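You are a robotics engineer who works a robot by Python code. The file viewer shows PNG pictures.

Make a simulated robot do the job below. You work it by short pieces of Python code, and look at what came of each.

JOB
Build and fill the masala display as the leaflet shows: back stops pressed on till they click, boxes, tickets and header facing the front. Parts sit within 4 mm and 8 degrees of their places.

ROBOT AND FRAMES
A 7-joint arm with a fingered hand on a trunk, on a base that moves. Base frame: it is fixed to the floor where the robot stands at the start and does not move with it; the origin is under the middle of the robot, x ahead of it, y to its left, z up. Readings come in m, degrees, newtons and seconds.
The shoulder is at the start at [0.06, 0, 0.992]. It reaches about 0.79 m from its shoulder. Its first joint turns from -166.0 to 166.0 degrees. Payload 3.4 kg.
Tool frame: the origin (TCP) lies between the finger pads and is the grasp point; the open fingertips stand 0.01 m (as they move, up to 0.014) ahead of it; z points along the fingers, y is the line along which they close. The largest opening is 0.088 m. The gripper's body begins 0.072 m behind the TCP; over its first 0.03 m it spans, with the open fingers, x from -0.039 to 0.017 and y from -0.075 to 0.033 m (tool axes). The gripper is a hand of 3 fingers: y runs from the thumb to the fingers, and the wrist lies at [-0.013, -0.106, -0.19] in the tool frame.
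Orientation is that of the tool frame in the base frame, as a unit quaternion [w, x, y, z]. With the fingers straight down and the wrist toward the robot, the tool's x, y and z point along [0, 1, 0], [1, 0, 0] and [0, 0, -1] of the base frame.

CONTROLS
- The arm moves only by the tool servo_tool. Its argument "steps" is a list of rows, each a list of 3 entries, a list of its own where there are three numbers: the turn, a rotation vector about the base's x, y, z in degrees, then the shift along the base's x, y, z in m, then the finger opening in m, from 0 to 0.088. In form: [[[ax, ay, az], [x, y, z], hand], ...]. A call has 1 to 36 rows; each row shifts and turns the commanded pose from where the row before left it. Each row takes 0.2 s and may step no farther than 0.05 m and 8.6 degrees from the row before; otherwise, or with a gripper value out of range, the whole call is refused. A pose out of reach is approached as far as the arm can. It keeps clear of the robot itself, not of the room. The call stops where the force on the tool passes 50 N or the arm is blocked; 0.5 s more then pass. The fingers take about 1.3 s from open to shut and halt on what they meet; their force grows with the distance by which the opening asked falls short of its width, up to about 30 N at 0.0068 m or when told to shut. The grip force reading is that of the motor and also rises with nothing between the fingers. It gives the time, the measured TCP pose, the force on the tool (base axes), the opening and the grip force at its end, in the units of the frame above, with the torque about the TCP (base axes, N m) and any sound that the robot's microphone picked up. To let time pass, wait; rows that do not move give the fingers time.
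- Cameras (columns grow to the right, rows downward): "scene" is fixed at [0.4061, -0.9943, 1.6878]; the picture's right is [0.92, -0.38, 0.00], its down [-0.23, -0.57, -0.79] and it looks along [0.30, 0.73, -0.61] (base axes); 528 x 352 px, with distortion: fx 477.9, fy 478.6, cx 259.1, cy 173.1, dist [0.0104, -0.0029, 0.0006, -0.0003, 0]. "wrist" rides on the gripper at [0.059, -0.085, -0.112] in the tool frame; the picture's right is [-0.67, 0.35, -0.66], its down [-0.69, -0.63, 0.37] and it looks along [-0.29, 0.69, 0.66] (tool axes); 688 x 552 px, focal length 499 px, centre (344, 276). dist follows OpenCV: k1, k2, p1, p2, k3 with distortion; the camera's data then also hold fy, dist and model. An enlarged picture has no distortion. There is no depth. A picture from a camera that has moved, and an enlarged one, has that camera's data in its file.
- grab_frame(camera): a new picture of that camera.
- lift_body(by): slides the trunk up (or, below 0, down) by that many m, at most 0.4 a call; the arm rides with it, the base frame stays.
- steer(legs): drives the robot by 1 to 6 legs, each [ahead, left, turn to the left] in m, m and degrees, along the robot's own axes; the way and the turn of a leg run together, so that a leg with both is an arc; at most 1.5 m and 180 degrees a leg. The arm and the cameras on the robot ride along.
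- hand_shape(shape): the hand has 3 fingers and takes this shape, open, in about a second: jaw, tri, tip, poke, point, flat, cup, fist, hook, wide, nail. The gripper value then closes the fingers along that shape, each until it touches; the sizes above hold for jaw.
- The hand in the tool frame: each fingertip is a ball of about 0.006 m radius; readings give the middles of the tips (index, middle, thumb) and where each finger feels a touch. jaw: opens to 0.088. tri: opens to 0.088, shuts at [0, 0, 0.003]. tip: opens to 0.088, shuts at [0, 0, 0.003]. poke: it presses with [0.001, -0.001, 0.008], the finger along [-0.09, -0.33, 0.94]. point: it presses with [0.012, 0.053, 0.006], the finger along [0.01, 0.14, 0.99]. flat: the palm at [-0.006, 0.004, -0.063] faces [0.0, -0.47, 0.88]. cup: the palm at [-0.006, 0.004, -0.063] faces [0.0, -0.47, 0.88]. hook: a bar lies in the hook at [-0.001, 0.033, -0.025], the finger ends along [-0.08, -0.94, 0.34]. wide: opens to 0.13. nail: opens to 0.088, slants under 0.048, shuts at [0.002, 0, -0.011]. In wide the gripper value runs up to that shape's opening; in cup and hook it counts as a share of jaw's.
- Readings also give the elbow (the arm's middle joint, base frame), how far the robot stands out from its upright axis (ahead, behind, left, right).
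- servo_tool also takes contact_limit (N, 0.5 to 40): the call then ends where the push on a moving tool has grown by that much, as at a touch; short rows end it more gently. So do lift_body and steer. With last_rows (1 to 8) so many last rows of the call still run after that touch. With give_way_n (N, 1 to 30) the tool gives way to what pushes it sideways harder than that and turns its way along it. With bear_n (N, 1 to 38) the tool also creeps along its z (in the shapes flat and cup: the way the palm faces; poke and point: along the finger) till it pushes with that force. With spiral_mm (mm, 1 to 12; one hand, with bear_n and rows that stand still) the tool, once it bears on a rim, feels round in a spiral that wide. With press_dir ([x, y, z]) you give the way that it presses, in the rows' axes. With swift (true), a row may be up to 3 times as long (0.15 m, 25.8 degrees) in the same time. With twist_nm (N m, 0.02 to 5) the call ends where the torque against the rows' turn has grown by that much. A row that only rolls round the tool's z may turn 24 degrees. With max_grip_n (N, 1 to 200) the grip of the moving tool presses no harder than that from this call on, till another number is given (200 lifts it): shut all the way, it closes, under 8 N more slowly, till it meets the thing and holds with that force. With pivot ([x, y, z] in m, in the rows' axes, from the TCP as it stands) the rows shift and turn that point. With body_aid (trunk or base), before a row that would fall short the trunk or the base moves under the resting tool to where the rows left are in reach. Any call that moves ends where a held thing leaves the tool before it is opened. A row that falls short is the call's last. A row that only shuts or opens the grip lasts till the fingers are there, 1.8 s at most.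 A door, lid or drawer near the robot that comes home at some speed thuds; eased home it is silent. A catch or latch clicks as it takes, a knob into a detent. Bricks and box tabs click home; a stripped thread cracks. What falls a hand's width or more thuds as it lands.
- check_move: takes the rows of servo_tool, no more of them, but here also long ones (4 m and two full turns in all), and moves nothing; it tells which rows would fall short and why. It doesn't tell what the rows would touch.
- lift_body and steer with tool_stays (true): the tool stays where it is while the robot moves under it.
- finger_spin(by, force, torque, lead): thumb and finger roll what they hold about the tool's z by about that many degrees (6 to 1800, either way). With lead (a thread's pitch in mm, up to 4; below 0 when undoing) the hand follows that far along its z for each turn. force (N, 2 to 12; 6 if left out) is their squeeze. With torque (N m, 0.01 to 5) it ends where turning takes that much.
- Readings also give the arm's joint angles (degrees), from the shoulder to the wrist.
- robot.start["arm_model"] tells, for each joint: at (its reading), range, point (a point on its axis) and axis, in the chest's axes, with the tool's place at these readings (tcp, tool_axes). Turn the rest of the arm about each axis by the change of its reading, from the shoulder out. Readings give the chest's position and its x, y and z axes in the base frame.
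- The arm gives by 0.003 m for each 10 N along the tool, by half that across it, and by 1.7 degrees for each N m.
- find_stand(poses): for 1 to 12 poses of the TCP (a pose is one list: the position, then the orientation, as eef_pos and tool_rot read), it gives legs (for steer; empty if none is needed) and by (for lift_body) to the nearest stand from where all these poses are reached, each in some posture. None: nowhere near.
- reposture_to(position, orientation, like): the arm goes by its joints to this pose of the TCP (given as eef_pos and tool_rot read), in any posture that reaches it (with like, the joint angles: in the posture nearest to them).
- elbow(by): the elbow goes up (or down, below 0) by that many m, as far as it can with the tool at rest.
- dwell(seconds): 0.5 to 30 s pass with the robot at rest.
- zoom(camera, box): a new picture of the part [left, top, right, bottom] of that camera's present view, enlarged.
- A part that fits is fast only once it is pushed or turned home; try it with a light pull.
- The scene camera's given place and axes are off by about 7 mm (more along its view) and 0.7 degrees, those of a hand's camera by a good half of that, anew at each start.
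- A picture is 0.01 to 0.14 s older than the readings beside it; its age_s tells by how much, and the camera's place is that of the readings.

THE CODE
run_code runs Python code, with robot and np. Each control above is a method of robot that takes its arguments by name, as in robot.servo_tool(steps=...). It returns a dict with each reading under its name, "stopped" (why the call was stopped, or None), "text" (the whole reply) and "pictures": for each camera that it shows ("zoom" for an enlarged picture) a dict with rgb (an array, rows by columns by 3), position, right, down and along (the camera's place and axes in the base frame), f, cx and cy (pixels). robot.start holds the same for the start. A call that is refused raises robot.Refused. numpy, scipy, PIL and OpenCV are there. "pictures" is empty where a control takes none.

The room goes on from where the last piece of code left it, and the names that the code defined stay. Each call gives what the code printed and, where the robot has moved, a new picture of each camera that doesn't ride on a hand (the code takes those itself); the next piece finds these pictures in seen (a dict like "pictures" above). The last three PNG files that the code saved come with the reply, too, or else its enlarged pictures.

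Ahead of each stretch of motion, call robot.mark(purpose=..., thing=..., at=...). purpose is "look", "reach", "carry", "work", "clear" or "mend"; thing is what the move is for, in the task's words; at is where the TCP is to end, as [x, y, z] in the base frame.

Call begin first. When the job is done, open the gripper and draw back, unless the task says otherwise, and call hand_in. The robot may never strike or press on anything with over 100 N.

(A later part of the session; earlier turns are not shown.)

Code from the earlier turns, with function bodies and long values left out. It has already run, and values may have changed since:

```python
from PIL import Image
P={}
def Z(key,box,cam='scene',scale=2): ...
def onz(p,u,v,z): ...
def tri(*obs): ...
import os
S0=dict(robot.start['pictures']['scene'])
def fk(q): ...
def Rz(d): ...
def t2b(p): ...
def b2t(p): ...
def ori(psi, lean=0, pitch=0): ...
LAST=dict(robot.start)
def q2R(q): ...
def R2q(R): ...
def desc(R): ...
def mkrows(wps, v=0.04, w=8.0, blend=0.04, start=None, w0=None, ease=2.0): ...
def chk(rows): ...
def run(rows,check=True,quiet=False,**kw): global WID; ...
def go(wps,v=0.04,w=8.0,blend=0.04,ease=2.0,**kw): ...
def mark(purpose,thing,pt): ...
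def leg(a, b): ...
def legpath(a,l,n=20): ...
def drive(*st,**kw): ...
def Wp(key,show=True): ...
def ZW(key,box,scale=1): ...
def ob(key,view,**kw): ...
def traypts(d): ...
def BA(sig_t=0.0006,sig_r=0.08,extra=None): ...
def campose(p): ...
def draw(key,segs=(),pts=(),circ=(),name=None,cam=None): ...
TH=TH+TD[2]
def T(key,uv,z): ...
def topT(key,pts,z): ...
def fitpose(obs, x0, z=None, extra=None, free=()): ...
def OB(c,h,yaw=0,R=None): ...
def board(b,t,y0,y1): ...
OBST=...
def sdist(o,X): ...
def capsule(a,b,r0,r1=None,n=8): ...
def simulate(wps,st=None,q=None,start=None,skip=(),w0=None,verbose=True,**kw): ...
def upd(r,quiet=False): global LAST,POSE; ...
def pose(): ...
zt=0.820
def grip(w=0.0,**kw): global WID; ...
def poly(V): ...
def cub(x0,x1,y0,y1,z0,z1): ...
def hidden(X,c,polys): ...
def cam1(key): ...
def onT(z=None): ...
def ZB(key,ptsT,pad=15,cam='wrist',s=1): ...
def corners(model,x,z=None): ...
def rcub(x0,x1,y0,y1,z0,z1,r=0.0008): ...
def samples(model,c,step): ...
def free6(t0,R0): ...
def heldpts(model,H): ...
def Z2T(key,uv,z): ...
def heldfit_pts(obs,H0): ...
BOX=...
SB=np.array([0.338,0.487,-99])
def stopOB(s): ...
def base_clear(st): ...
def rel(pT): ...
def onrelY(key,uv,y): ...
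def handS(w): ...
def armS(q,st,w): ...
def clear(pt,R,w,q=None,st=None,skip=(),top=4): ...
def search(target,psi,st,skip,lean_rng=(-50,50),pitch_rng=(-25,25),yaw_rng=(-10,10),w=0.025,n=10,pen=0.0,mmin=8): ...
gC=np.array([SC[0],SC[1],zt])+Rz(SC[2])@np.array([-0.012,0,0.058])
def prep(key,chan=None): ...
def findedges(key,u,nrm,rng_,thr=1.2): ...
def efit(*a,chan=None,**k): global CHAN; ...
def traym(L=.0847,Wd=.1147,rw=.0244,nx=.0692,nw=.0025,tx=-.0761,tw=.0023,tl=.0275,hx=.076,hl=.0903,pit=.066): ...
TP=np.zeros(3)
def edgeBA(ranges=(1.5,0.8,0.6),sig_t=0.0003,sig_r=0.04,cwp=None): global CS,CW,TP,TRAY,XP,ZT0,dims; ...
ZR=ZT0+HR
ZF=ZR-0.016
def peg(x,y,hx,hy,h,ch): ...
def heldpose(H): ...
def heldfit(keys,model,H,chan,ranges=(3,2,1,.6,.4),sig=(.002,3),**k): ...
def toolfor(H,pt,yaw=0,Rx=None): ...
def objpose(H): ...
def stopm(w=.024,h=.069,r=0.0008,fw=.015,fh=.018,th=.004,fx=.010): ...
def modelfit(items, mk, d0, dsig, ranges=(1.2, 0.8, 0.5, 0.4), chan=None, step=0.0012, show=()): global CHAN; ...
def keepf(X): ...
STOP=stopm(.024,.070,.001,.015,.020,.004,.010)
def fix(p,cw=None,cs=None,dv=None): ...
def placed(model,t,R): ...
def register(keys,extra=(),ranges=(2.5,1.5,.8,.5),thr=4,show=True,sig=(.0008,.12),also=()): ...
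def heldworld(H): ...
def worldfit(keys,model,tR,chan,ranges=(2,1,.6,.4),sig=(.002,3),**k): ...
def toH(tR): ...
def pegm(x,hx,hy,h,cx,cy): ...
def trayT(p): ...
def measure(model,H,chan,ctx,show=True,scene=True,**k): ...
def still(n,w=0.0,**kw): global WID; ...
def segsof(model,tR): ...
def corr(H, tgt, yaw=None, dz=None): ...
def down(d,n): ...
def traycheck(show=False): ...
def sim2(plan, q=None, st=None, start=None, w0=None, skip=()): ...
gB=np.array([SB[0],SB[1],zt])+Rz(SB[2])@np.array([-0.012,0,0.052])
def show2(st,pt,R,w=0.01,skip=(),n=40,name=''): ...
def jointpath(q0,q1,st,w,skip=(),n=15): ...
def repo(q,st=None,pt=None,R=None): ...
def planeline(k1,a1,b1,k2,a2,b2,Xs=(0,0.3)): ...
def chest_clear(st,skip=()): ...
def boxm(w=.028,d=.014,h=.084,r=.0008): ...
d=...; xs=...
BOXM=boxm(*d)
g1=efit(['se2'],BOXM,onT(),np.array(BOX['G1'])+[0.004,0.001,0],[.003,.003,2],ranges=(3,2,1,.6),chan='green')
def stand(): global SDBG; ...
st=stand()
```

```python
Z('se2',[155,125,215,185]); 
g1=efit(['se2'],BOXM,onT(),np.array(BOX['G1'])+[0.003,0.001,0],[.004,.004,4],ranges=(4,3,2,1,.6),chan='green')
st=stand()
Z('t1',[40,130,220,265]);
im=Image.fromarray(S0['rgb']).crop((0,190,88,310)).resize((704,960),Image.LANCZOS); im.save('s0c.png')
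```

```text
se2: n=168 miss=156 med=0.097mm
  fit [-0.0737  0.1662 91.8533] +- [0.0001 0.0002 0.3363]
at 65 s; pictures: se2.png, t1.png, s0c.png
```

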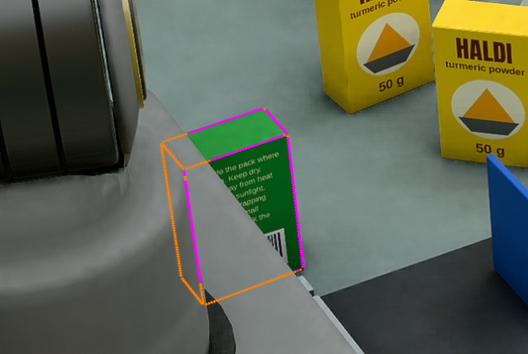

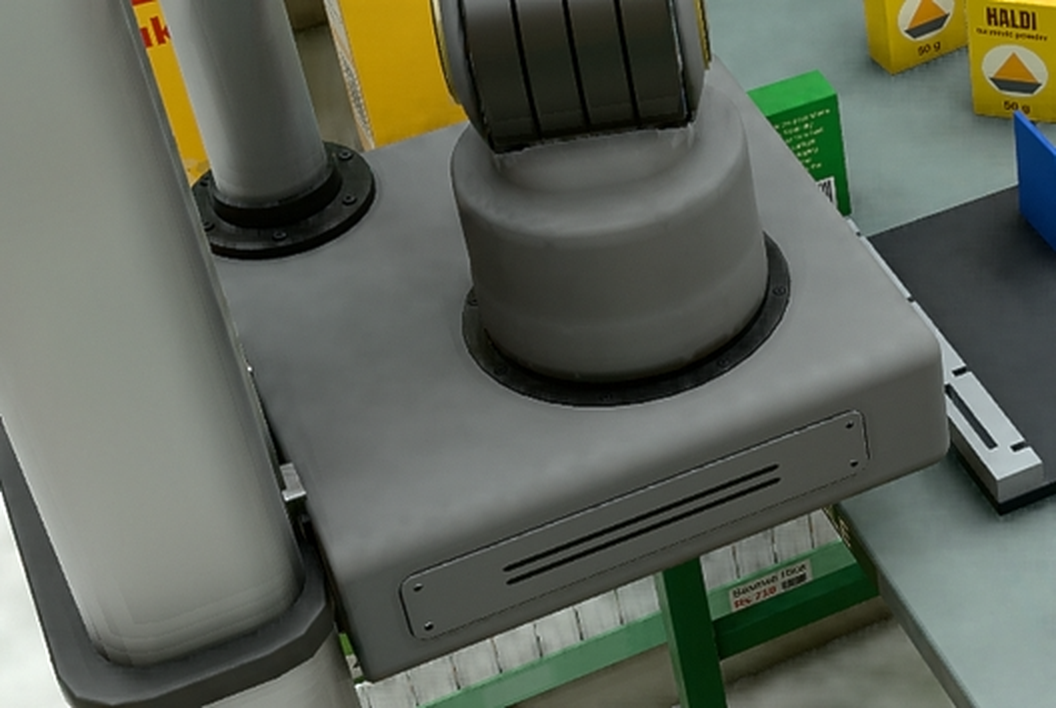

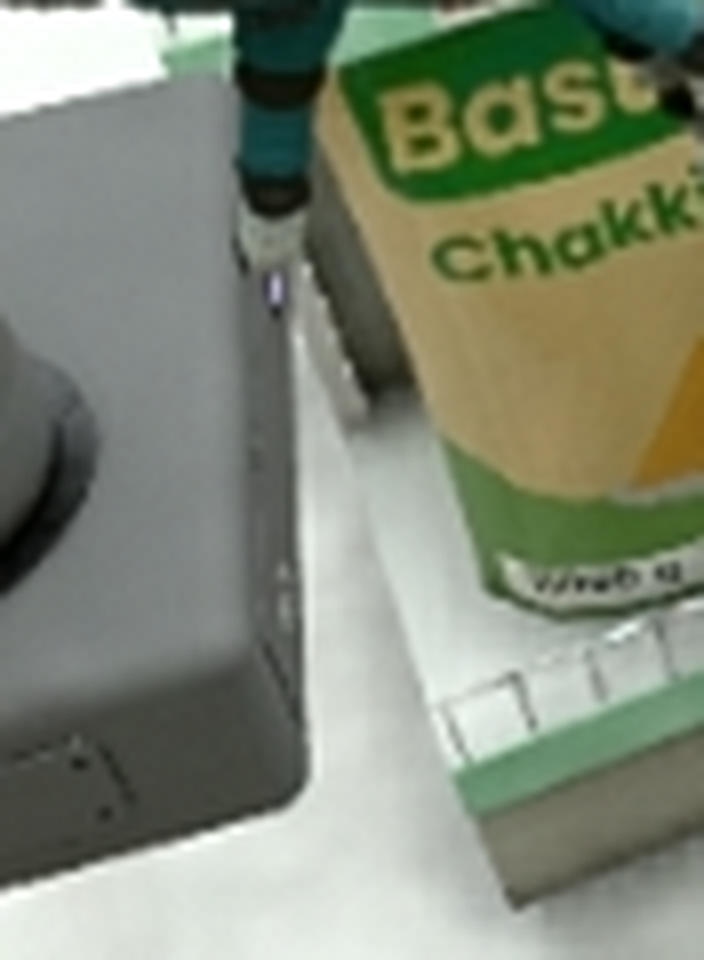

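```python
BOX['G1']=tuple(g1); OBST['G1']=OB([g1[0],g1[1],zt+.042],[.014,.028,.042],g1[2])
def inchest(key,s):
    c=dict(fix(P[key])); Rc=Rz(TH+s[2]); o=t2b([s[0],s[1],s[3]])
    c['position']=Rc.T@(c['position']-o)
    for k in ('right','down','along'): c[k]=Rc.T@c[k]
    return c
s_start=(*b2t([0,0,0])[:2],-TH,0.9925)
c0,c1=inchest('S0',s_start),inchest('t1',stand())
f=lambda u,v:((u+.5)/8-.5,190+(v+.5)/8-.5)
print('screw top',tri((c0,*f(81,762)),(c1,849,426)),'screw low',tri((c0,*f(104,812)),(c1,853,464)))
print('FR top',tri((c0,*f(250,650)),(c1,935,337)),'FR bot',tri((c0,*f(305,795)),(c1,948,452)))
print('FL top',tri((c0,*f(240,70)),(c1,722,52)))
for z in (-0.153,-0.16): print([onz(c1,*uv,z) for uv in [(283,198),(626,305),(400,140),(375,185)]])
```

```text
screw top (array([ 0.123 , -0.1104, -0.1813]), [0.0003, 0.0003]) screw low (array([ 0.1225, -0.1106, -0.204 ]), [0.0005, 0.0005])
FR top (array([ 0.1739, -0.0991, -0.1626]), [0.0025, 0.0025]) FR bot (array([ 0.1723, -0.1037, -0.2266]), [0.0001, 0.0001])
FL top (array([ 0.1772,  0.1719, -0.1595]), [0.001, 0.001])
[array([-0.057 ,  0.1508, -0.153 ]), array([ 0.058 , -0.0126, -0.153 ]), array([ 0.0058,  0.1693, -0.153 ]), array([-0.0155,  0.1383, -0.153 ])]
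[array([-0.056,  0.161, -0.16 ]), array([ 0.0601, -0.004 , -0.16  ]), array([ 0.0074,  0.1796, -0.16  ]), array([-0.0142,  0.1484, -0.16  ])]
at 65 s; pictures: none, as the robot has not moved
```

```python
def chest_clear(st,skip=()):
    g=np.array([[x,y,-0.237+dz] for x in np.linspace(-0.105,0.18,20) for y in np.linspace(-.115,.188,20) for dz in (0,0.02,0.04)]+[[-0.08,y,0.81-st[3]] for y in (-.1,0,.1)])
    g=g@Rz(st[2]).T+[st[0],st[1],st[3]]
    return sorted((round(float(sdist(o,g).min()),3),n) for n,o in OBST.items() if n not in skip)[:3]
for st,sk in [((-0.17,-0.055,0,1.117),[]),((-0.175,0.13,0,1.117),['G1']),((-0.175,0.17,0,1.117),['G1'])]:
    print(st,chest_clear(st,sk),round(base_clear(st),3))
    search(gC,113.8,st,['SC'],n=5,pitch_rng=(-10,25),yaw_rng=(-5,5))
    search(gC,113.8,st,['SC'],n=3,pitch_rng=(-10,5),yaw_rng=(-5,5))
    show2(st,gB,ori(81,-15,-3),0.024,['SB'],name='B',n=15)
```

```text
(-0.17, -0.055, 0, 1.117) [(0.018, 'G1'), (0.022, 'stopL'), (0.036, 'tray')] 0.16
  yaw,lean,pitch [ -1. -12.  20.] q [-19.  67.  10.  48.  10.  54. -97.] elb [0.13 0.03 1.19] [(0.008, 'fore', 'leaflet'), (0.038, 'wrist', 'leaflet'), (0.04, 'cam', 'leaflet')]
  yaw,lean,pitch [  5. -12.  21.] q [ -19.   67.   12.   48.    8.   55. -102.] elb [0.13 0.03 1.19] [(0.008, 'fore', 'leaflet'), (0.037, 'wrist', 'leaflet'), (0.044, 'cam', 'leaflet')]
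  yaw,lean,pitch [ -5. -11.   5.] q [ -14.   68.   10.   48.   28.   57. -109.] elb [0.14 0.01 1.18] [(0.003, 'fore', 'leaflet'), (0.055, 'wrist', 'leaflet'), (0.056, 'cam', 'leaflet')]
  yaw,lean,pitch [ -5. -11.   5.] q [ -14.   68.   10.   49.   28.   57. -109.] elb [0.14 0.01 1.18] [(0.003, 'fore', 'leaflet'), (0.055, 'wrist', 'leaflet'), (0.056, 'cam', 'leaflet')]
B (-0.17, -0.055, 0, 1.117) 0
(-0.175, 0.13, 0, 1.117) [(0.026, 'Y1'), (0.027, 'stopL'), (0.036, 'tray')] 0.085
  yaw,lean,pitch [ 4. -2. 24.] q [  -5.   63.    5.   54.    9.   66. -115.] elb [0.13 0.15 1.21] [(0.025, 'fore', 'leaflet'), (0.052, 'cam', 'leaflet'), (0.062, 'fingers', 'rib1')]
  yaw,lean,pitch [ 1. -1. 24.] q [  -5.   63.    5.   54.    9.   66. -112.] elb [0.13 0.15 1.21] [(0.025, 'fore', 'leaflet'), (0.049, 'cam', 'leaflet'), (0.064, 'fingers', 'rib1')]
  yaw,lean,pitch [-5. -8.  5.] q [   1.   64.   -0.   56.   36.   69. -128.] elb [0.13 0.13 1.2 ] [(0.013, 'fore', 'leaflet'), (0.06, 'cam', 'leaflet'), (0.065, 'wrist', 'leaflet')]
  yaw,lean,pitch [  5. -29. -10.] q [  36.   88.   67.   56.  -18.   70. -134.] elb [0.11 0.   1.11] [(-0.033, 'fore', 'leaflet'), (0.033, 'elbow', 'leaflet'), (0.049, 'fore', 'rib0')]
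B (-0.175, 0.13, 0, 1.117) 10
     [ -28.   54.    7.   80.   60.   19. -110.] m 62 elb [0.09 0.24 1.24] [(0.016, 'thumb', 'G3'), (0.038, 'fore', 'leaflet'), (0.038, 'wrist', 'leaflet')]
     [ -1.  67.  50.  80. 128. -17. 153.] m 19 elb [0.13 0.16 1.2 ] [(0.014, 'fore', 'leaflet'), (0.016, 'thumb', 'G3'), (0.038, 'wrist', 'leaflet')]
(-0.175, 0.17, 0, 1.117) [(0.026, 'Y1'), (0.027, 'stopL'), (0.036, 'tray')] 0.045
  yaw,lean,pitch [-2. -0. 25.] q [  -2.   62.    2.   55.   11.   67. -113.] elb [0.13 0.18 1.21] [(0.026, 'fore', 'leaflet'), (0.046, 'cam', 'leaflet'), (0.067, 'fingers', 'rib1')]
  yaw,lean,pitch [-2. -0. 25.] q [  -2.   62.    2.   55.   11.   66. -113.] elb [0.13 0.18 1.21] [(0.026, 'fore', 'leaflet'), (0.046, 'cam', 'leaflet'), (0.066, 'fingers', 'rib1')]
  yaw,lean,pitch [-5. -8.  5.] q [   8.   64.    6.   56. -151.  -70.   51.] elb [0.13 0.14 1.2 ] [(0.012, 'fore', 'leaflet'), (0.059, 'cam', 'leaflet'), (0.065, 'wrist', 'leaflet')]
  yaw,lean,pitch [-5. -7.  5.] q [ 28.  78.  56.  52. 156. -72.  74.] elb [0.13 0.07 1.15] [(-0.008, 'fore', 'leaflet'), (0.044, 'elbow', 'leaflet'), (0.061, 'cam', 'leaflet')]
B (-0.175, 0.17, 0, 1.117) 9
     [ -31.   50.   -3.   87.   78.   25. -125.] m 47 elb [0.08 0.28 1.26] [(0.016, 'thumb', 'G3'), (0.038, 'wrist', 'leaflet'), (0.041, 'cam', 'Y3')]
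     [ -32.   50.   -4.   87. -101.  -26.   54.] m 60 elb [0.08 0.29 1.26] [(0.016, 'thumb', 'G3'), (0.038, 'wrist', 'leaflet'), (0.041, 'cam', 'Y3')]
at 65 s; pictures: none, as the robot has not moved
```

```python
st=stand()
OBST['chest']=OB(np.array([st[0],st[1],st[3]])+Rz(st[2])@np.array([0.0375,0.036,-0.197]),[0.1425,0.152,0.04],st[2])
gG=np.array([g1[0]+0.003,g1[1],zt+0.084-0.015])
for lean in (25,35):
    RG=ori(g1[2],lean,-2)
    wps=[(gG+[0.03,0.02,0.09],RG,0.05),(gG+[0.012,0,0.04],RG,0.05),(gG,RG,0.048)]
    q1,c1=simulate(wps,skip=['G1'])
    print(chk(mkrows(wps))[1][:300])
    simulate([(gG+[0.01,0,0.03],None,0.028),((-0.05,0.30,0.93),None,0.028),((-0.06,0.40,0.92),None,0.028),((-0.06,0.40,gG[2]),None,0.028)],q=q1,start=c1,skip=['G1'],w0=0.028)
```

```text
11 rows; q [ -44.   27.  -25.  139. -107.  -60.   53.] margin 8 elb [-0.11  0.07  1.33] [(0.027, 'thumb', 'chest'), (0.035, 'fingers', 'chest'), (0.038, 'thumb', 'tray'), (0.039, 'cam', 'chest'), (0.05, 'palm', 'chest'), (0.055, 'fingers', 'table')]
every row is in reach
fingertips at the last pose, as now bent (base frame): [[0.595, 0.17, 0.89], [0.609, 0.173, 0.884], [0.607, 0.134, 0.887]]
10 rows; q [-61.  43. -12. 102. -99. -50.  86.] margin 8 elb [-0.12  0.15  1.28] [(0.03, 'thumb', 'chest'), (0.031, 'fingers', 'chest'), (0.048, 'cam', 'chest'), (0.051, 'thumb', 'tray'), (0.053, 'palm', 'chest'), (0.055, 'fingers', 'table')]
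12 rows; q [ -41.   34.  -25.  132. -111.  -69.   61.] margin 15 elb [-0.09  0.08  1.31] [(0.026, 'thumb', 'chest'), (0.035, 'fingers', 'chest'), (0.039, 'thumb', 'tray'), (0.043, 'wrist', 'stopL'), (0.05, 'palm', 'stopL'), (0.052, 'cam', 'chest')]
every row is in reach
fingertips at the last pose, as now bent (base frame): [[0.596, 0.17, 0.891], [0.608, 0.173, 0.882], [0.607, 0.134, 0.888]]
10 rows; q [ -58.   49.  -12.   96. -101.  -59.   92.] margin 15 elb [-0.1   0.16  1.26] [(0.029, 'thumb', 'chest'), (0.031, 'fingers', 'chest'), (0.05, 'wrist', 'Y1'), (0.051, 'thumb', 'tray'), (0.051, 'wrist', 'stopL'), (0.054, 'fingers', 'table')]
at 65 s; pictures: scene
```

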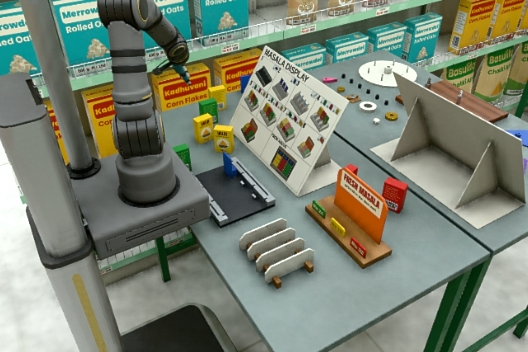

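```python
RG=ori(g1[2],30,-2)
mark('reach','green box',gG)
go([(gG+[0.035,0.03,0.09],RG,0.05),(gG+[0.012,0,0.04],RG,0.05)])
Wp('w13')
ZB('b1',corners(BOXM,g1))
x=efit(['b1'],BOXM,onT(),g1,[.003,.003,3],ranges=(4,2,1,.6),chan='green')
```

```text
t=67.2 stop=None T=[-0.0585  0.167   0.9297] (read [-0.0579  0.1663  0.9285]) plp=[90.74 29.93 -1.47] F=[-0.3, -0.1, 0.1] M=[0.01, -0.01, 0.01] w=0.0474 g=0.1
   q [-43.3, 22.7, -27.4, 134.1, -116.6, -66.6, 66.4] elb [-0.121  0.052  1.35 ] stand [-0.286 -0.024 -0.121  1.117]
    {'stops so far': 2}
  b1: n=179 miss=73 med=0.073mm
  fit [-0.0756  0.1677 91.1623] +- [0.0001 0.0001 0.2628]
at 67 s; pictures: scene, w13.png, b1.png
```

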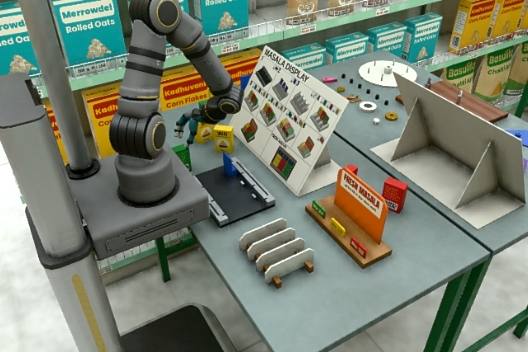

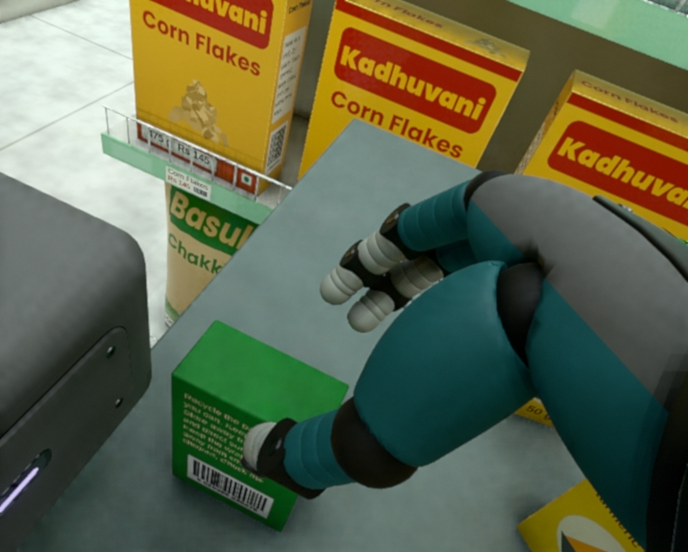

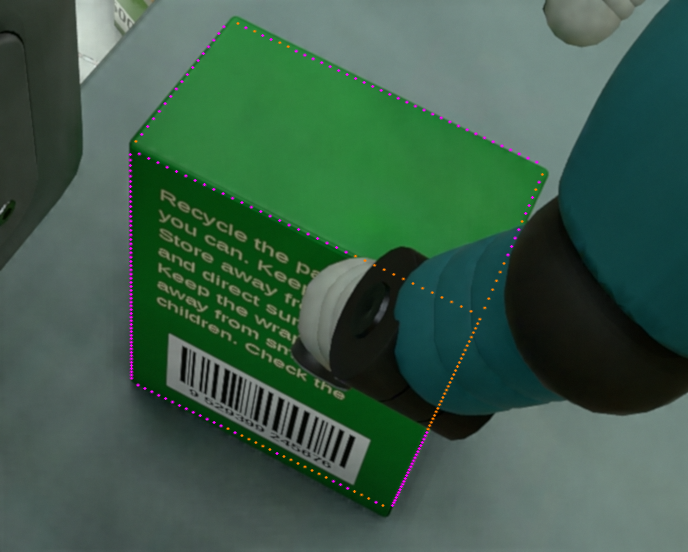

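```python
BOXM=boxm(.028,.014,.084,.001)
x=efit(['b1'],BOXM,onT(),np.r_[x,0],[.003,.003,3,.001],ranges=(2,1,.6),chan='green',show=False)
gG=np.array([x[0]+0.002,x[1],zt+0.084-0.015]); RG=ori(x[2],30,-2)
rows=mkrows([(gG,RG,0.044)],v=0.02)+[[[0,0,0],[0,0,0],0.036],[[0,0,0],[0,0,0],0.0]]
run(rows,max_grip_n=8); print(LAST['fingertips'])
HG=toH(onT()(x,0))
mark('carry','green box',(-0.06,0.40,gG[2]))
p=b2t(pose()[0])
go([(p+[0.012,0,0.03],None,0),((-0.05,0.30,0.925),None,0),((-0.06,0.40,p[2]+0.02),None,0),((-0.06,0.40,p[2]+0.008),None,0)],v=0.03,blend=0.02)
ZB('b1',heldpts(BOXM,HG)); ZB('b2',heldpts(BOXM,HG),cam='scene',pad=8)
tR=worldfit(['b1','b2'],BOXM,heldworld(HG),'green',ranges=(5,4,3,2,1),sig=(.003,4))
```

```text
b1: n=228 miss=93 med=0.055mm
  fit [-0.0751  0.1667 89.3766  0.0019] +- [0.0001 0.0001 0.1699 0.0002]
t=70.4 stop=None T=[-0.0733  0.1664  0.8889] (read [-0.0724  0.1674  0.8888]) plp=[88.46 30.   -1.31] F=[-0.3, 0.0, 0.3] M=[0.01, 0.0, 0.03] w=0.0241 g=8.1
   q [-41.4, 29.6, -24.1, 136.9, -108.1, -62.8, 57.6] elb [-0.097  0.066  1.329] stand [-0.286 -0.023 -0.121  1.117]
    {'mean force': [-0.21, 0.04, 0.4], 'touch': [[0.0053, 0.0146, 0.0029], [-0.009, 0.0149, 0.0026], [-0.0002, -0.0136, 0.0033]], 'stops so far': 2}
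[[0.0049, 0.0182, 0.0033], [-0.0089, 0.019, 0.0023], [0.0002, -0.0169, 0.002]]
t=73.2 stop=None T=[-0.0599  0.3984  0.8957] (read [-0.06    0.4007  0.8976]) plp=[88.51 30.12 -1.6 ] F=[-0.5, 0.8, -0.9] M=[-0.03, 0.01, -0.01] w=0.0233 g=7.8
   q [-59.2, 43.6, -12.0, 101.7, -99.1, -53.3, 89.5] elb [-0.116  0.147  1.285] stand [-0.286 -0.023 -0.121  1.117]
    {'touch': [[0.0054, 0.0153, 0.0033], [-0.0097, 0.0154, 0.0032], [0.0005, -0.0132, 0.003]], 'stops so far': 2}
  b1: n=189 miss=61 med=0.126mm
  b2: n=79 miss=242 med=0.058mm
  fit [ 0.0007 -0.0013 -0.0009 -1.4797 -0.4602  0.2069] +- [0.0001 0.0002 0.0002 0.1246 0.1561 0.3399]
  at [-0.0614  0.3977  0.8279] yaw,pitch,roll [89.64  1.19 -0.14]
at 73 s; pictures: scene, b1.png, b2.png
```

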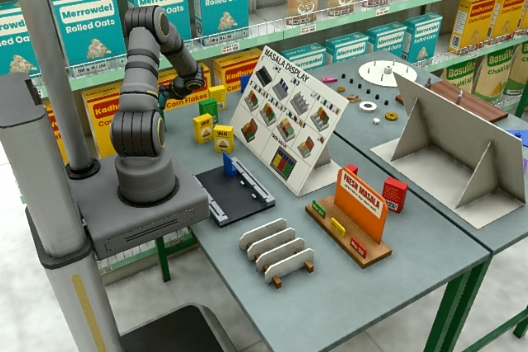

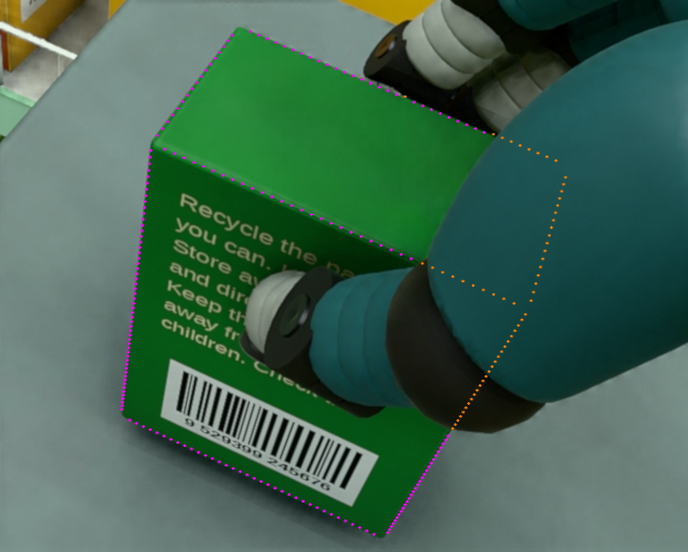

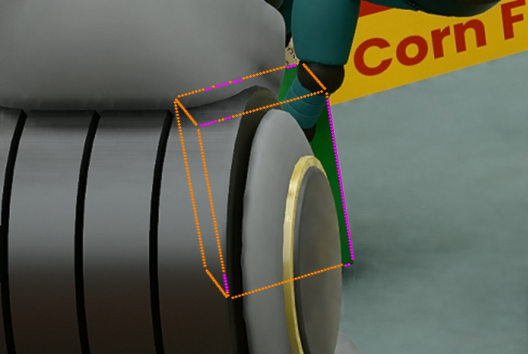

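```python
run(down(0.012,4),contact_limit=2)
p=b2t(pose()[0])
RB=ori(81,-15,-3); stB=(-0.176,0.125,0,1.117)
wps=[(p+[0.008,0,0.05],None,0.05),((0.08,0.27,1.03),RB,0.026)]
BOX['G1']=(-0.0614,0.398,89.6); OBST['G1']=OB([-0.0614,0.398,zt+.042],[.014,.028,.042],89.6); OBST.pop('chest')
sim2([('arm',wps,['G1']),('base',stB),('arm',[(gB+[-0.04,-0.01,0.10],RB,0.026),(gB+[-0.01,0,0.045],RB,0.024),(gB,RB,0.022)],['SB'])],w0=0.05)
mark('clear','green box',(0.08,0.27,1.03))
run([[[0,0,0],[0,0,0],0.048]]+mkrows(wps,w0=0.048,blend=0.02))
Wp('w14');
```

```text
t=74.7 stop=stopped in row 4: the force on the tool changed by as much as was asked; the commanded pose now lies on the row's line, as far along as the tool got T=[-0.0611  0.3988  0.8882] (read [-0.0599  0.3994  0.8887]) plp=[88.42 30.13 -1.65] F=[0.1, -0.1, -0.4] M=[0.01, 0.03, -0.01] w=0.0233 g=8.0
   q [-58.8, 44.8, -11.6, 101.4, -98.3, -53.0, 88.4] elb [-0.112  0.15   1.278] stand [-0.286 -0.024 -0.121  1.117]
    {'touch': [[0.005, 0.0148, 0.0024], [-0.008, 0.0141, 0.0028], [0.0017, -0.0132, 0.003]], 'stops so far': 2, 'stopped in row 4': "the force on the tool changed by as much as was asked; the commanded pose now lies on the row's line, as far along as the tool got"}
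10 rows; q [ -64.    3.  -28.  125. -122.  -23.   81.] margin 22 elb [-0.19  0.01  1.38] [(0.061, 'wrist', 'Y1'), (0.062, 'fingers', 'table'), (0.065, 'thumb', 'table'), (0.069, 'palm', 'Y1'), (0.071, 'thumb', 'Y1'), (0.081, 'wrist', 'G2')]
drive -> [0.189 0.419 1.03 ] (0.103, 'thumb', 'leaflet') chest (0.027, 'Y1') base 0.09
9 rows; q [-46.  56. -19.  79. -95. -31.  63.] margin 24 elb [0.05 0.29 1.23] [(0.017, 'thumb', 'G3'), (0.038, 'wrist', 'leaflet'), (0.04, 'fingers', 'table'), (0.04, 'thumb', 'table'), (0.041, 'cam', 'Y3'), (0.041, 'palm', 'G3')]
t=78.3 stop=None T=[0.0792 0.2681 1.0322] (read [0.0812 0.2695 1.0303]) plp=[ 81.73 -15.27  -2.75] F=[1.4, -0.1, 0.0] M=[0.01, 0.0, -0.01] w=0.0279 g=0.1
   q [-62.4, 3.1, -26.6, 125.0, -123.1, -23.3, 82.0] elb [-0.192  0.008  1.377] stand [-0.286 -0.024 -0.121  1.117]
    {'stops so far': 2}
at 78 s; pictures: scene, w14.png
```

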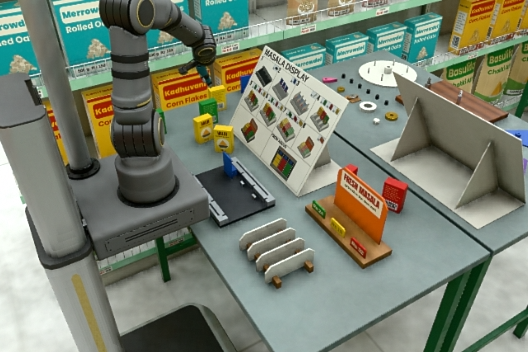

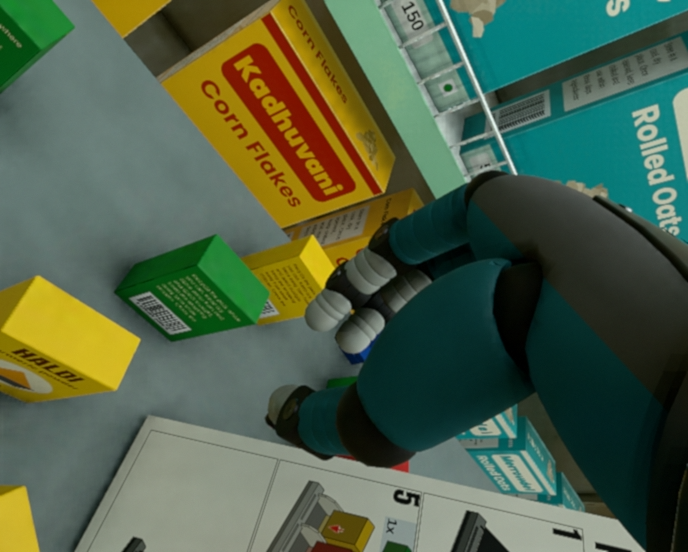

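```python
print(T('w14',(73,28),zt+0.084))
stB=(-0.215,0.115,0,1.117)
sim2([('base',stB),('arm',[(gB+[-0.04,-0.01,0.10],RB,0.026),(gB+[-0.01,0,0.045],RB,0.024),(gB,RB,0.022)],['SB'])])
mark('reach','back stop',gB)
drive(stB[:3]); print(SDBG,chest_clear(stand()))
Wp('w15');
```

```text
[-0.0352  0.4114  0.904 ]
drive -> [0.15  0.407 1.033] (0.115, 'thumb', 'G2') chest (0.036, 'tray') base 0.1
10 rows; q [ -44.   65.  -21.   63. -104.  -35.   75.] margin 23 elb [0.03 0.28 1.2 ] [(0.017, 'thumb', 'G3'), (0.038, 'wrist', 'leaflet'), (0.04, 'fingers', 'table'), (0.04, 'thumb', 'table'), (0.041, 'cam', 'Y3'), (0.041, 'palm', 'G3')]
t=80.0 stop=None T=[0.15   0.4111 1.0301] (read [0.1503 0.4099 1.0295]) plp=[ 81.81 -15.18  -2.66] F=[0.3, -0.6, 0.3] M=[0.01, -0.01, -0.02] w=0.0258 g=0.1
   q [-62.4, 3.2, -26.5, 124.9, -123.2, -23.3, 82.2] elb [-0.124  0.147  1.374] stand [-0.217  0.116  0.023  1.117]
    {'stops so far': 2}
[array([-0.2179,  0.1146]), array([-0.2164,  0.117 ]), array([-0.2161,  0.1163])] [(0.035, 'tray'), (0.06, 'table'), (0.068, 'Y1')]
at 80 s; pictures: scene, w15.png
```

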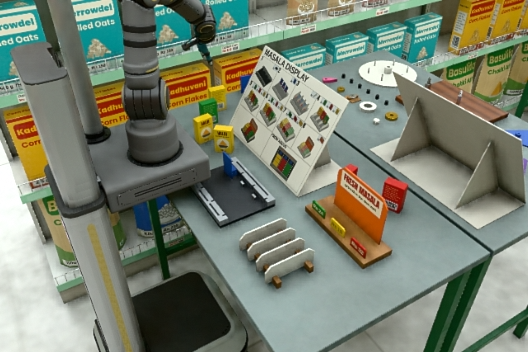

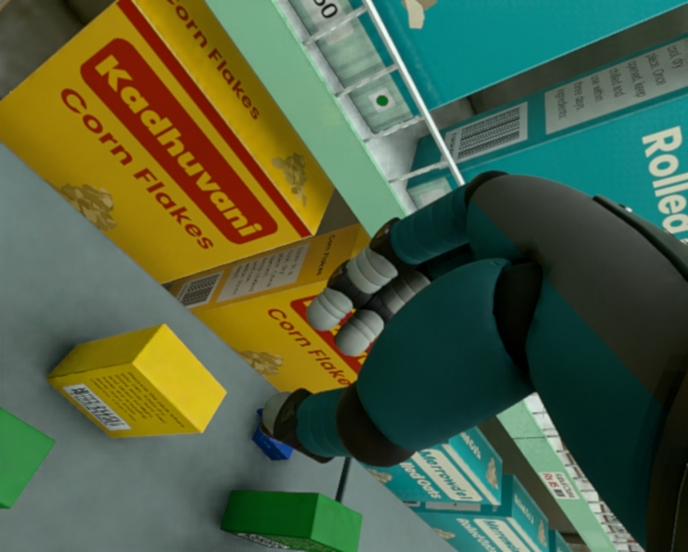

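```python
def boxfit(k,key=None,chan=None,show=False,cam='wrist',ranges=(5,3,2,1,.6),sig=(.004,.004,4)):
    chan=chan or {'G':'green','Y':'yellow','R':'red'}[k[0]]; key=key or 'b'+k
    ZB(key,corners(BOXM,BOX[k]),cam=cam,pad=15 if cam=='wrist' else 8)
    x=efit([key],BOXM,onT(),np.array(BOX[k],float),sig,ranges=ranges,chan=chan,show=show)
    if not show: os.remove(key+'.png')
    BOX[k]=tuple(x); OBST[k]=OB([x[0],x[1],zt+.042],[.014,.028,.042],x[2]); return x
boxfit('Y3'); boxfit('G3',show=True)
go([(gB+[-0.04,-0.01,0.105],RB,0.026),(gB+[-0.012,0,0.05],RB,0.024)])
Wp('w16')
ZB('b1',corners(STOP,SB),pad=25)
x=efit(['b1'],STOP,onT(),SB,[.004,.004,4],ranges=(5,3,2,1,.6),chan='blue')
```

```text
bY3: n=315 miss=6 med=0.072mm
  fit [ 0.1862  0.4419 82.1467] +- [0.     0.     0.0983]
  bG3: n=276 miss=45 med=0.041mm
  fit [ 0.3487  0.4272 97.0147] +- [0.0001 0.     0.0655]
t=82.6 stop=None T=[0.3284 0.4971 0.9211] (read [0.3284 0.4978 0.922 ]) plp=[ 81.89 -15.17  -2.68] F=[-0.1, 0.6, 0.2] M=[-0.04, 0.0, 0.02] w=0.0241 g=0.0
   q [-45.9, 55.9, -22.5, 69.3, -108.1, -36.2, 78.9] elb [0.016 0.273 1.239] stand [-0.216  0.116  0.025  1.117]
    {'stops so far': 2}
  b1: n=154 miss=30 med=0.069mm
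  fit [  0.3364   0.4858 -97.3141] +- [0.0001 0.0001 0.1389]
at 83 s; pictures: scene, bG3.png, w16.png, b1.png
```

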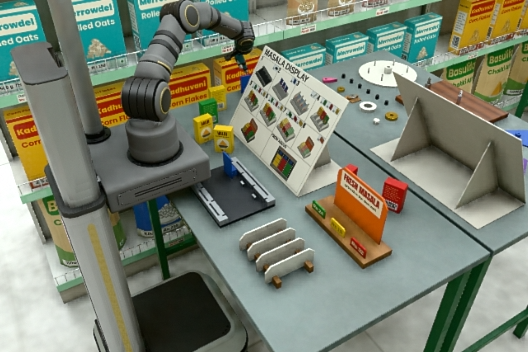

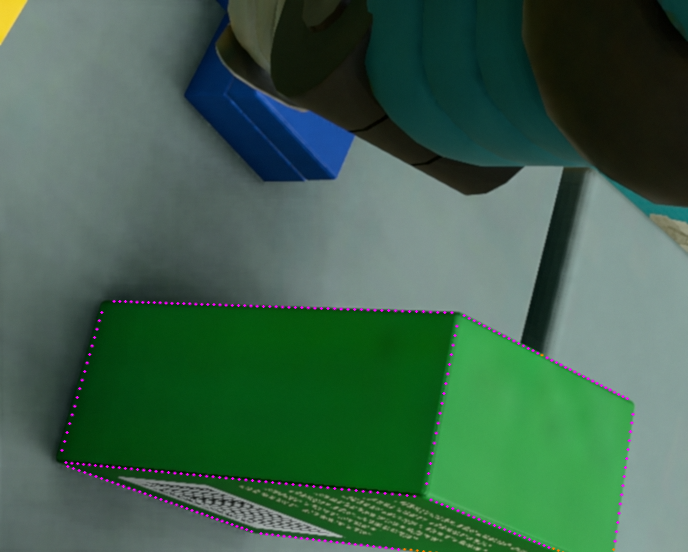

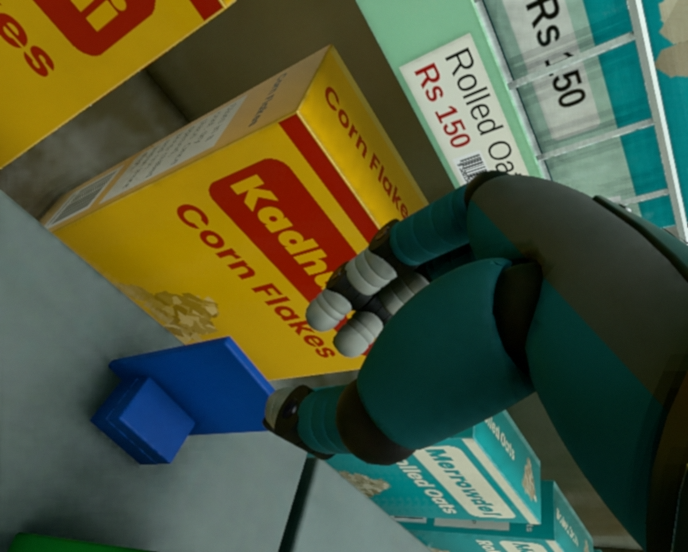

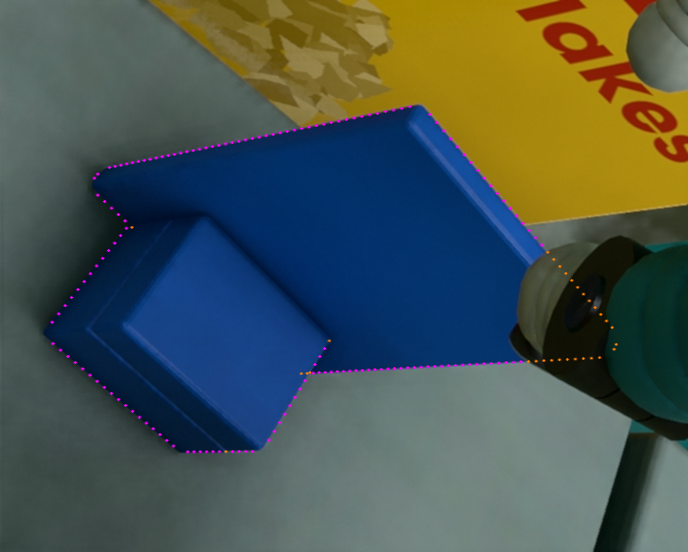

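```python
SB=x; RB=ori(SB[2]+180,-15,-4)
gB=np.array([SB[0],SB[1],zt])+Rz(SB[2])@np.array([-0.0115,0,0.052])
go([(gB,RB,0.02)],v=0.02)
ZB('b1',corners(STOP,SB),pad=15)
x=efit(['b1'],STOP,onT(),SB,[.003,.003,2],ranges=(3,2,1,.6),chan='blue',show=False)
t,R=pose(); off=R.T@(t2b(np.array([x[0],x[1],zt])+Rz(x[2])@np.array([-.012,0,.052]))-t); print('plate in tool',off)
d=R@np.array([0,off[1]-0.0005,0])
run([[[0,0,0],d.tolist(),0.016],[[0,0,0],[0,0,0],0.012],[[0,0,0],[0,0,0],0.0]],max_grip_n=9,check=False); print(LAST['fingertips'])
HB=toH(onT()(x,0))
Wp('w17');
```

```text
t=84.0 stop=None T=[0.3376 0.4987 0.8735] (read [0.3379 0.4978 0.8726]) plp=[ 83.77 -14.83  -4.14] F=[-0.6, -0.5, 0.4] M=[0.0, -0.01, -0.01] w=0.0215 g=0.1
   q [-41.3, 64.0, -18.4, 63.4, -103.5, -35.8, 71.4] elb [0.038 0.272 1.203] stand [-0.217  0.117  0.025  1.117]
    {'stops so far': 2}
  b1: n=124 miss=58 med=0.067mm
  fit [  0.3351   0.4873 -97.3969] +- [0.0001 0.0001 0.421 ]
plate in tool [0.0013 0.0002 0.0012]
t=86.2 stop=None T=[0.338  0.4983 0.8734] (read [0.3383 0.4974 0.8726]) plp=[ 83.76 -14.83  -4.11] F=[0.1, -0.3, -1.0] M=[0.03, -0.01, 0.01] w=0.0012 g=9.0
   q [-41.3, 64.0, -18.4, 63.4, -103.5, -35.9, 71.5] elb [0.038 0.272 1.203] stand [-0.216  0.116  0.025  1.117]
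    {'mean force': [-0.24, 0.13, 0.45], 'touch': [[0.0047, 0.0023, 0.0026], [-0.0087, 0.0014, 0.0032], [-0.0004, -0.0012, 0.002]], 'stops so far': 2}
[[0.0037, 0.0053, 0.0031], [-0.0096, 0.006, 0.003], [0.0002, -0.0069, 0.0012]]
at 86 s; pictures: scene, b1.png, w17.png
```

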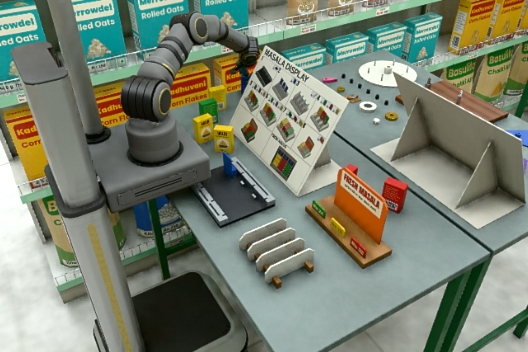

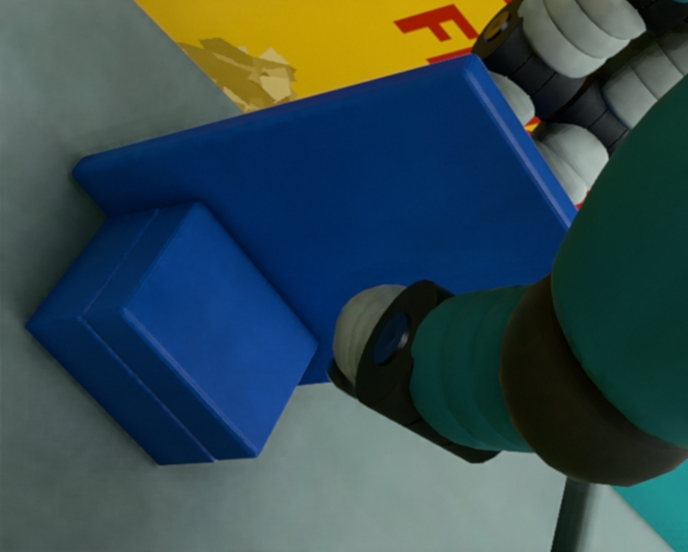

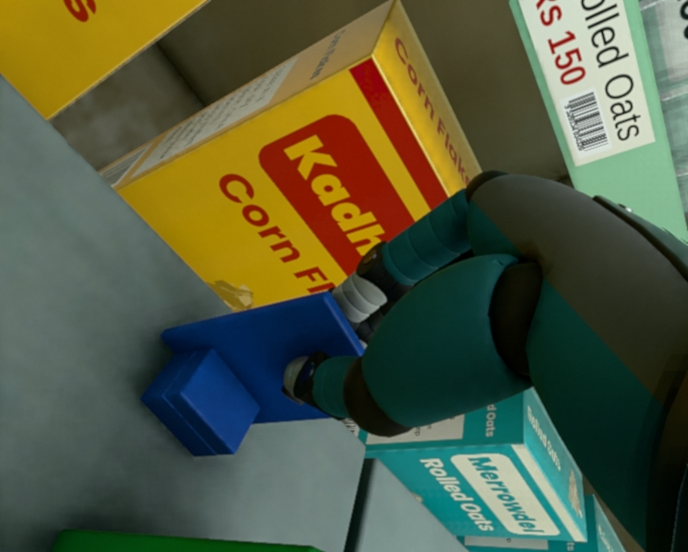

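```python
OBST.pop('SB'); p=b2t(pose()[0])
ptB,RPB=toolfor(HB,trayT((0.046,-0.066,ZF+0.02)),0); print(ptB,desc(RPB))
for stP in [(-0.33,-0.12,0),(-0.34,-0.17,0),(-0.36,-0.19,0)]:
    sim2([('arm',[(p+[-0.01,0,0.115],None,0),((0.16,0.33,1.02),ori(125,-15,-4),0)]),('base',stP),
      ('arm',[(ptB+[0,0,0.08],RPB,0),(ptB,None,0)],['tray','table'])])
```

```text
[ 0.0346 -0.0641  0.9045] [-178.85  -14.83   -4.11]
11 rows; q [ -37.   16.  -25.  112. -126.  -70.   35.] margin 35 elb [-0.07  0.17  1.36] [(0.023, 'thumb', 'G3'), (0.031, 'wrist', 'leaflet'), (0.039, 'fore', 'leaflet'), (0.049, 'palm', 'G3'), (0.051, 'cam', 'Y3'), (0.051, 'fingers', 'table')]
drive -> [0.046 0.094 1.02 ] (0.077, 'thumb', 'rib1') chest (0.035, 'tray') base 0.095
11 rows; q [ -22.   43.  -24.   99. -155.  -87.  -20.] margin 7 elb [-0.08 -0.06  1.29] [(0.065, 'cam', 'header'), (0.078, 'wrist', 'rib0'), (0.081, 'wrist', 'leaflet'), (0.085, 'cam', 'leaflet'), (0.089, 'fingers', 'stopL'), (0.093, 'fore', 'leaflet')]
11 rows; q [ -37.   16.  -25.  112. -126.  -70.   35.] margin 35 elb [-0.07  0.17  1.36] [(0.023, 'thumb', 'G3'), (0.031, 'wrist', 'leaflet'), (0.039, 'fore', 'leaflet'), (0.049, 'palm', 'G3'), (0.051, 'cam', 'Y3'), (0.051, 'fingers', 'table')]
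drive -> [0.036 0.044 1.02 ] (0.075, 'thumb', 'rib1') chest (0.035, 'tray') base 0.045
11 rows; q [ -26.   45.  -21.   94. -151.  -88.  -14.] margin 11 elb [-0.09 -0.09  1.28] [(0.065, 'cam', 'header'), (0.077, 'wrist', 'rib0'), (0.081, 'wrist', 'leaflet'), (0.085, 'cam', 'leaflet'), (0.089, 'fingers', 'stopL'), (0.093, 'fore', 'leaflet')]
11 rows; q [ -37.   16.  -25.  112. -126.  -70.   35.] margin 35 elb [-0.07  0.17  1.36] [(0.023, 'thumb', 'G3'), (0.031, 'wrist', 'leaflet'), (0.039, 'fore', 'leaflet'), (0.049, 'palm', 'G3'), (0.051, 'cam', 'Y3'), (0.051, 'fingers', 'table')]
drive -> [0.016 0.024 1.02 ] (0.076, 'thumb', 'rib1') chest (0.035, 'tray') base 0.026
11 rows; q [ -26.   49.  -20.   86. -150.  -91.  -11.] margin 13 elb [-0.1  -0.1   1.26] [(0.065, 'cam', 'header'), (0.077, 'wrist', 'rib0'), (0.081, 'wrist', 'leaflet'), (0.085, 'cam', 'leaflet'), (0.089, 'fingers', 'stopL'), (0.093, 'fore', 'leaflet')]
at 86 s; pictures: none, as the robot has not moved
```

```python
mark('carry','back stop',ptB-[0,0,0.02])
go([(p+[-0.01,0,0.115],None,0),((0.16,0.33,1.02),ori(125,-15,-4),0)],v=0.035,blend=0.03)
drive((-0.34,-0.15,0))
ZB('h1',heldpts(STOP,HB),pad=25); ZB('h2',heldpts(STOP,HB),pad=8,cam='scene')
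tR=worldfit(['h1','h2'],STOP,heldworld(HB),'blue',ranges=(6,4,3,2,1),sig=(.004,6)); HB=toH(tR)
print(desc(toolfor(HB,(0,0,0))[1]))
```

```text
t=89.2 stop=None T=[0.1603 0.3276 1.0194] (read [0.1603 0.3295 1.0192]) plp=[125.8 -15.2  -3.6] F=[0.2, -0.5, 0.3] M=[-0.01, 0.01, 0.01] w=0.0 g=9.1
   q [-37.9, 16.2, -25.3, 112.6, -125.5, -69.6, 34.7] elb [-0.063  0.166  1.358] stand [-0.217  0.116  0.025  1.117]
    {'touch': [[0.0056, 0.0003, 0.0029], [-0.0099, 0.0012, 0.0028], [-0.0004, -0.003, 0.0029]], 'stops so far': 2}
t=91.3 stop=None T=[0.0349 0.07   1.0188] (read [0.0352 0.0699 1.0186]) plp=[125.69 -15.18  -3.56] F=[1.0, 0.9, -0.4] M=[0.02, 0.0, 0.02] w=0.0 g=9.1
   q [-37.9, 16.1, -25.2, 112.6, -125.6, -69.6, 34.8] elb [-0.191 -0.094  1.361] stand [-0.342 -0.143 -0.018  1.117]
    {'touch': [[0.0057, 0.001, 0.0025], [-0.0095, 0.0015, 0.0028], [0.0004, -0.0032, 0.0027]], 'stops so far': 2}
  h1: n=144 miss=37 med=0.088mm
  h2: n=132 miss=47 med=0.141mm
  fit [ 0.001  -0.0033  0.0008 -1.3029  1.2003  0.512 ] +- [0.0001 0.0002 0.0002 0.2773 0.1648 0.233 ]
  at [0.0412 0.0563 0.9662] yaw,pitch,roll [-54.96  -0.67  -1.39]
[-179.24  -16.6    -4.17]
at 91 s; pictures: scene, h1.png, h2.png
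```

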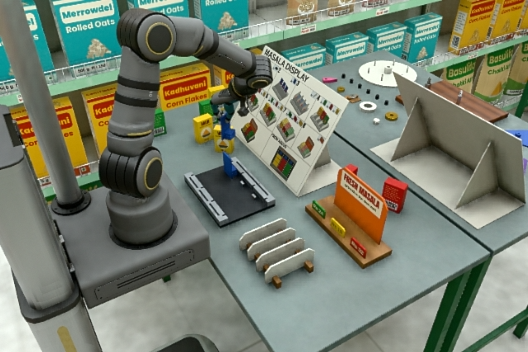

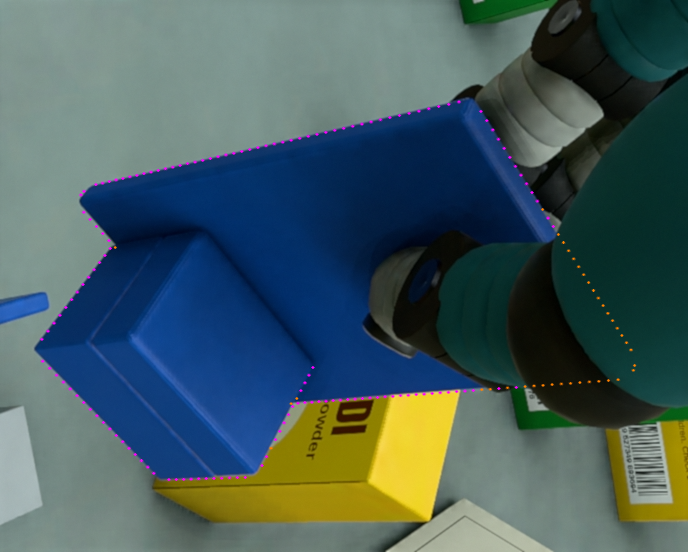

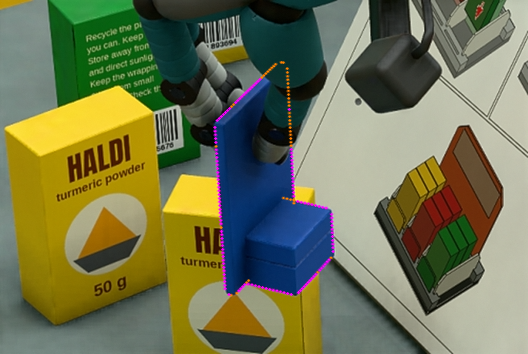

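```python
tgt=trayT((0.046,-0.066,ZF+0.017))
pt,R=toolfor(HB,tgt,TP[2])
go([(pt+[0,0,0.055],R,0),(pt,R,0)],v=0.03,w=7)
ctx=[(0.06,-0.115,ZR),(0.085,-0.115,ZR),(0.085,0.02,ZR),(0.06,0.02,ZR),(-0.06,-0.06,ZR)]
HB=measure(STOP,HB,'blue',ctx,ranges=(4,3,2,1)); print(tgt)
```

```text
t=94.2 stop=None T=[ 0.0321 -0.0642  0.9026] (read [ 0.0323 -0.0632  0.9012]) plp=[-179.07  -16.96   -4.22] F=[0.8, 0.2, 1.0] M=[0.0, 0.0, 0.02] w=0.0 g=8.8
   q [-22.7, 45.0, -22.1, 95.2, -151.7, -88.2, -18.5] elb [-0.084 -0.078  1.279] stand [-0.342 -0.144 -0.021  1.117]
    {'touch': [[0.0069, 0.0011, 0.0021], [-0.0101, 0.0019, 0.0035], [0.0001, -0.0032, 0.0026]], 'stops so far': 2}
  reg h4: n=428 med=0.083mm  reg h1: n=96 med=0.106mm dv [-0.708   0.6987  1.5603] [ 0.0235 -0.0107  0.0819]
  h1: n=144 miss=37 med=0.077mm
  h2: n=156 miss=38 med=0.171mm
  fit [-0.0012  0.0008 -0.0025 -0.4475 -0.6075 -0.0713] +- [0.0001 0.0001 0.0001 0.2009 0.1931 0.2152]
  at [ 0.0453 -0.0643  0.8473] yaw,pitch,roll [ 0.08 -0.46 -0.19]
[ 0.046  -0.0655  0.8481]
at 94 s; pictures: scene, h4.png, h1.png, h2.png
```

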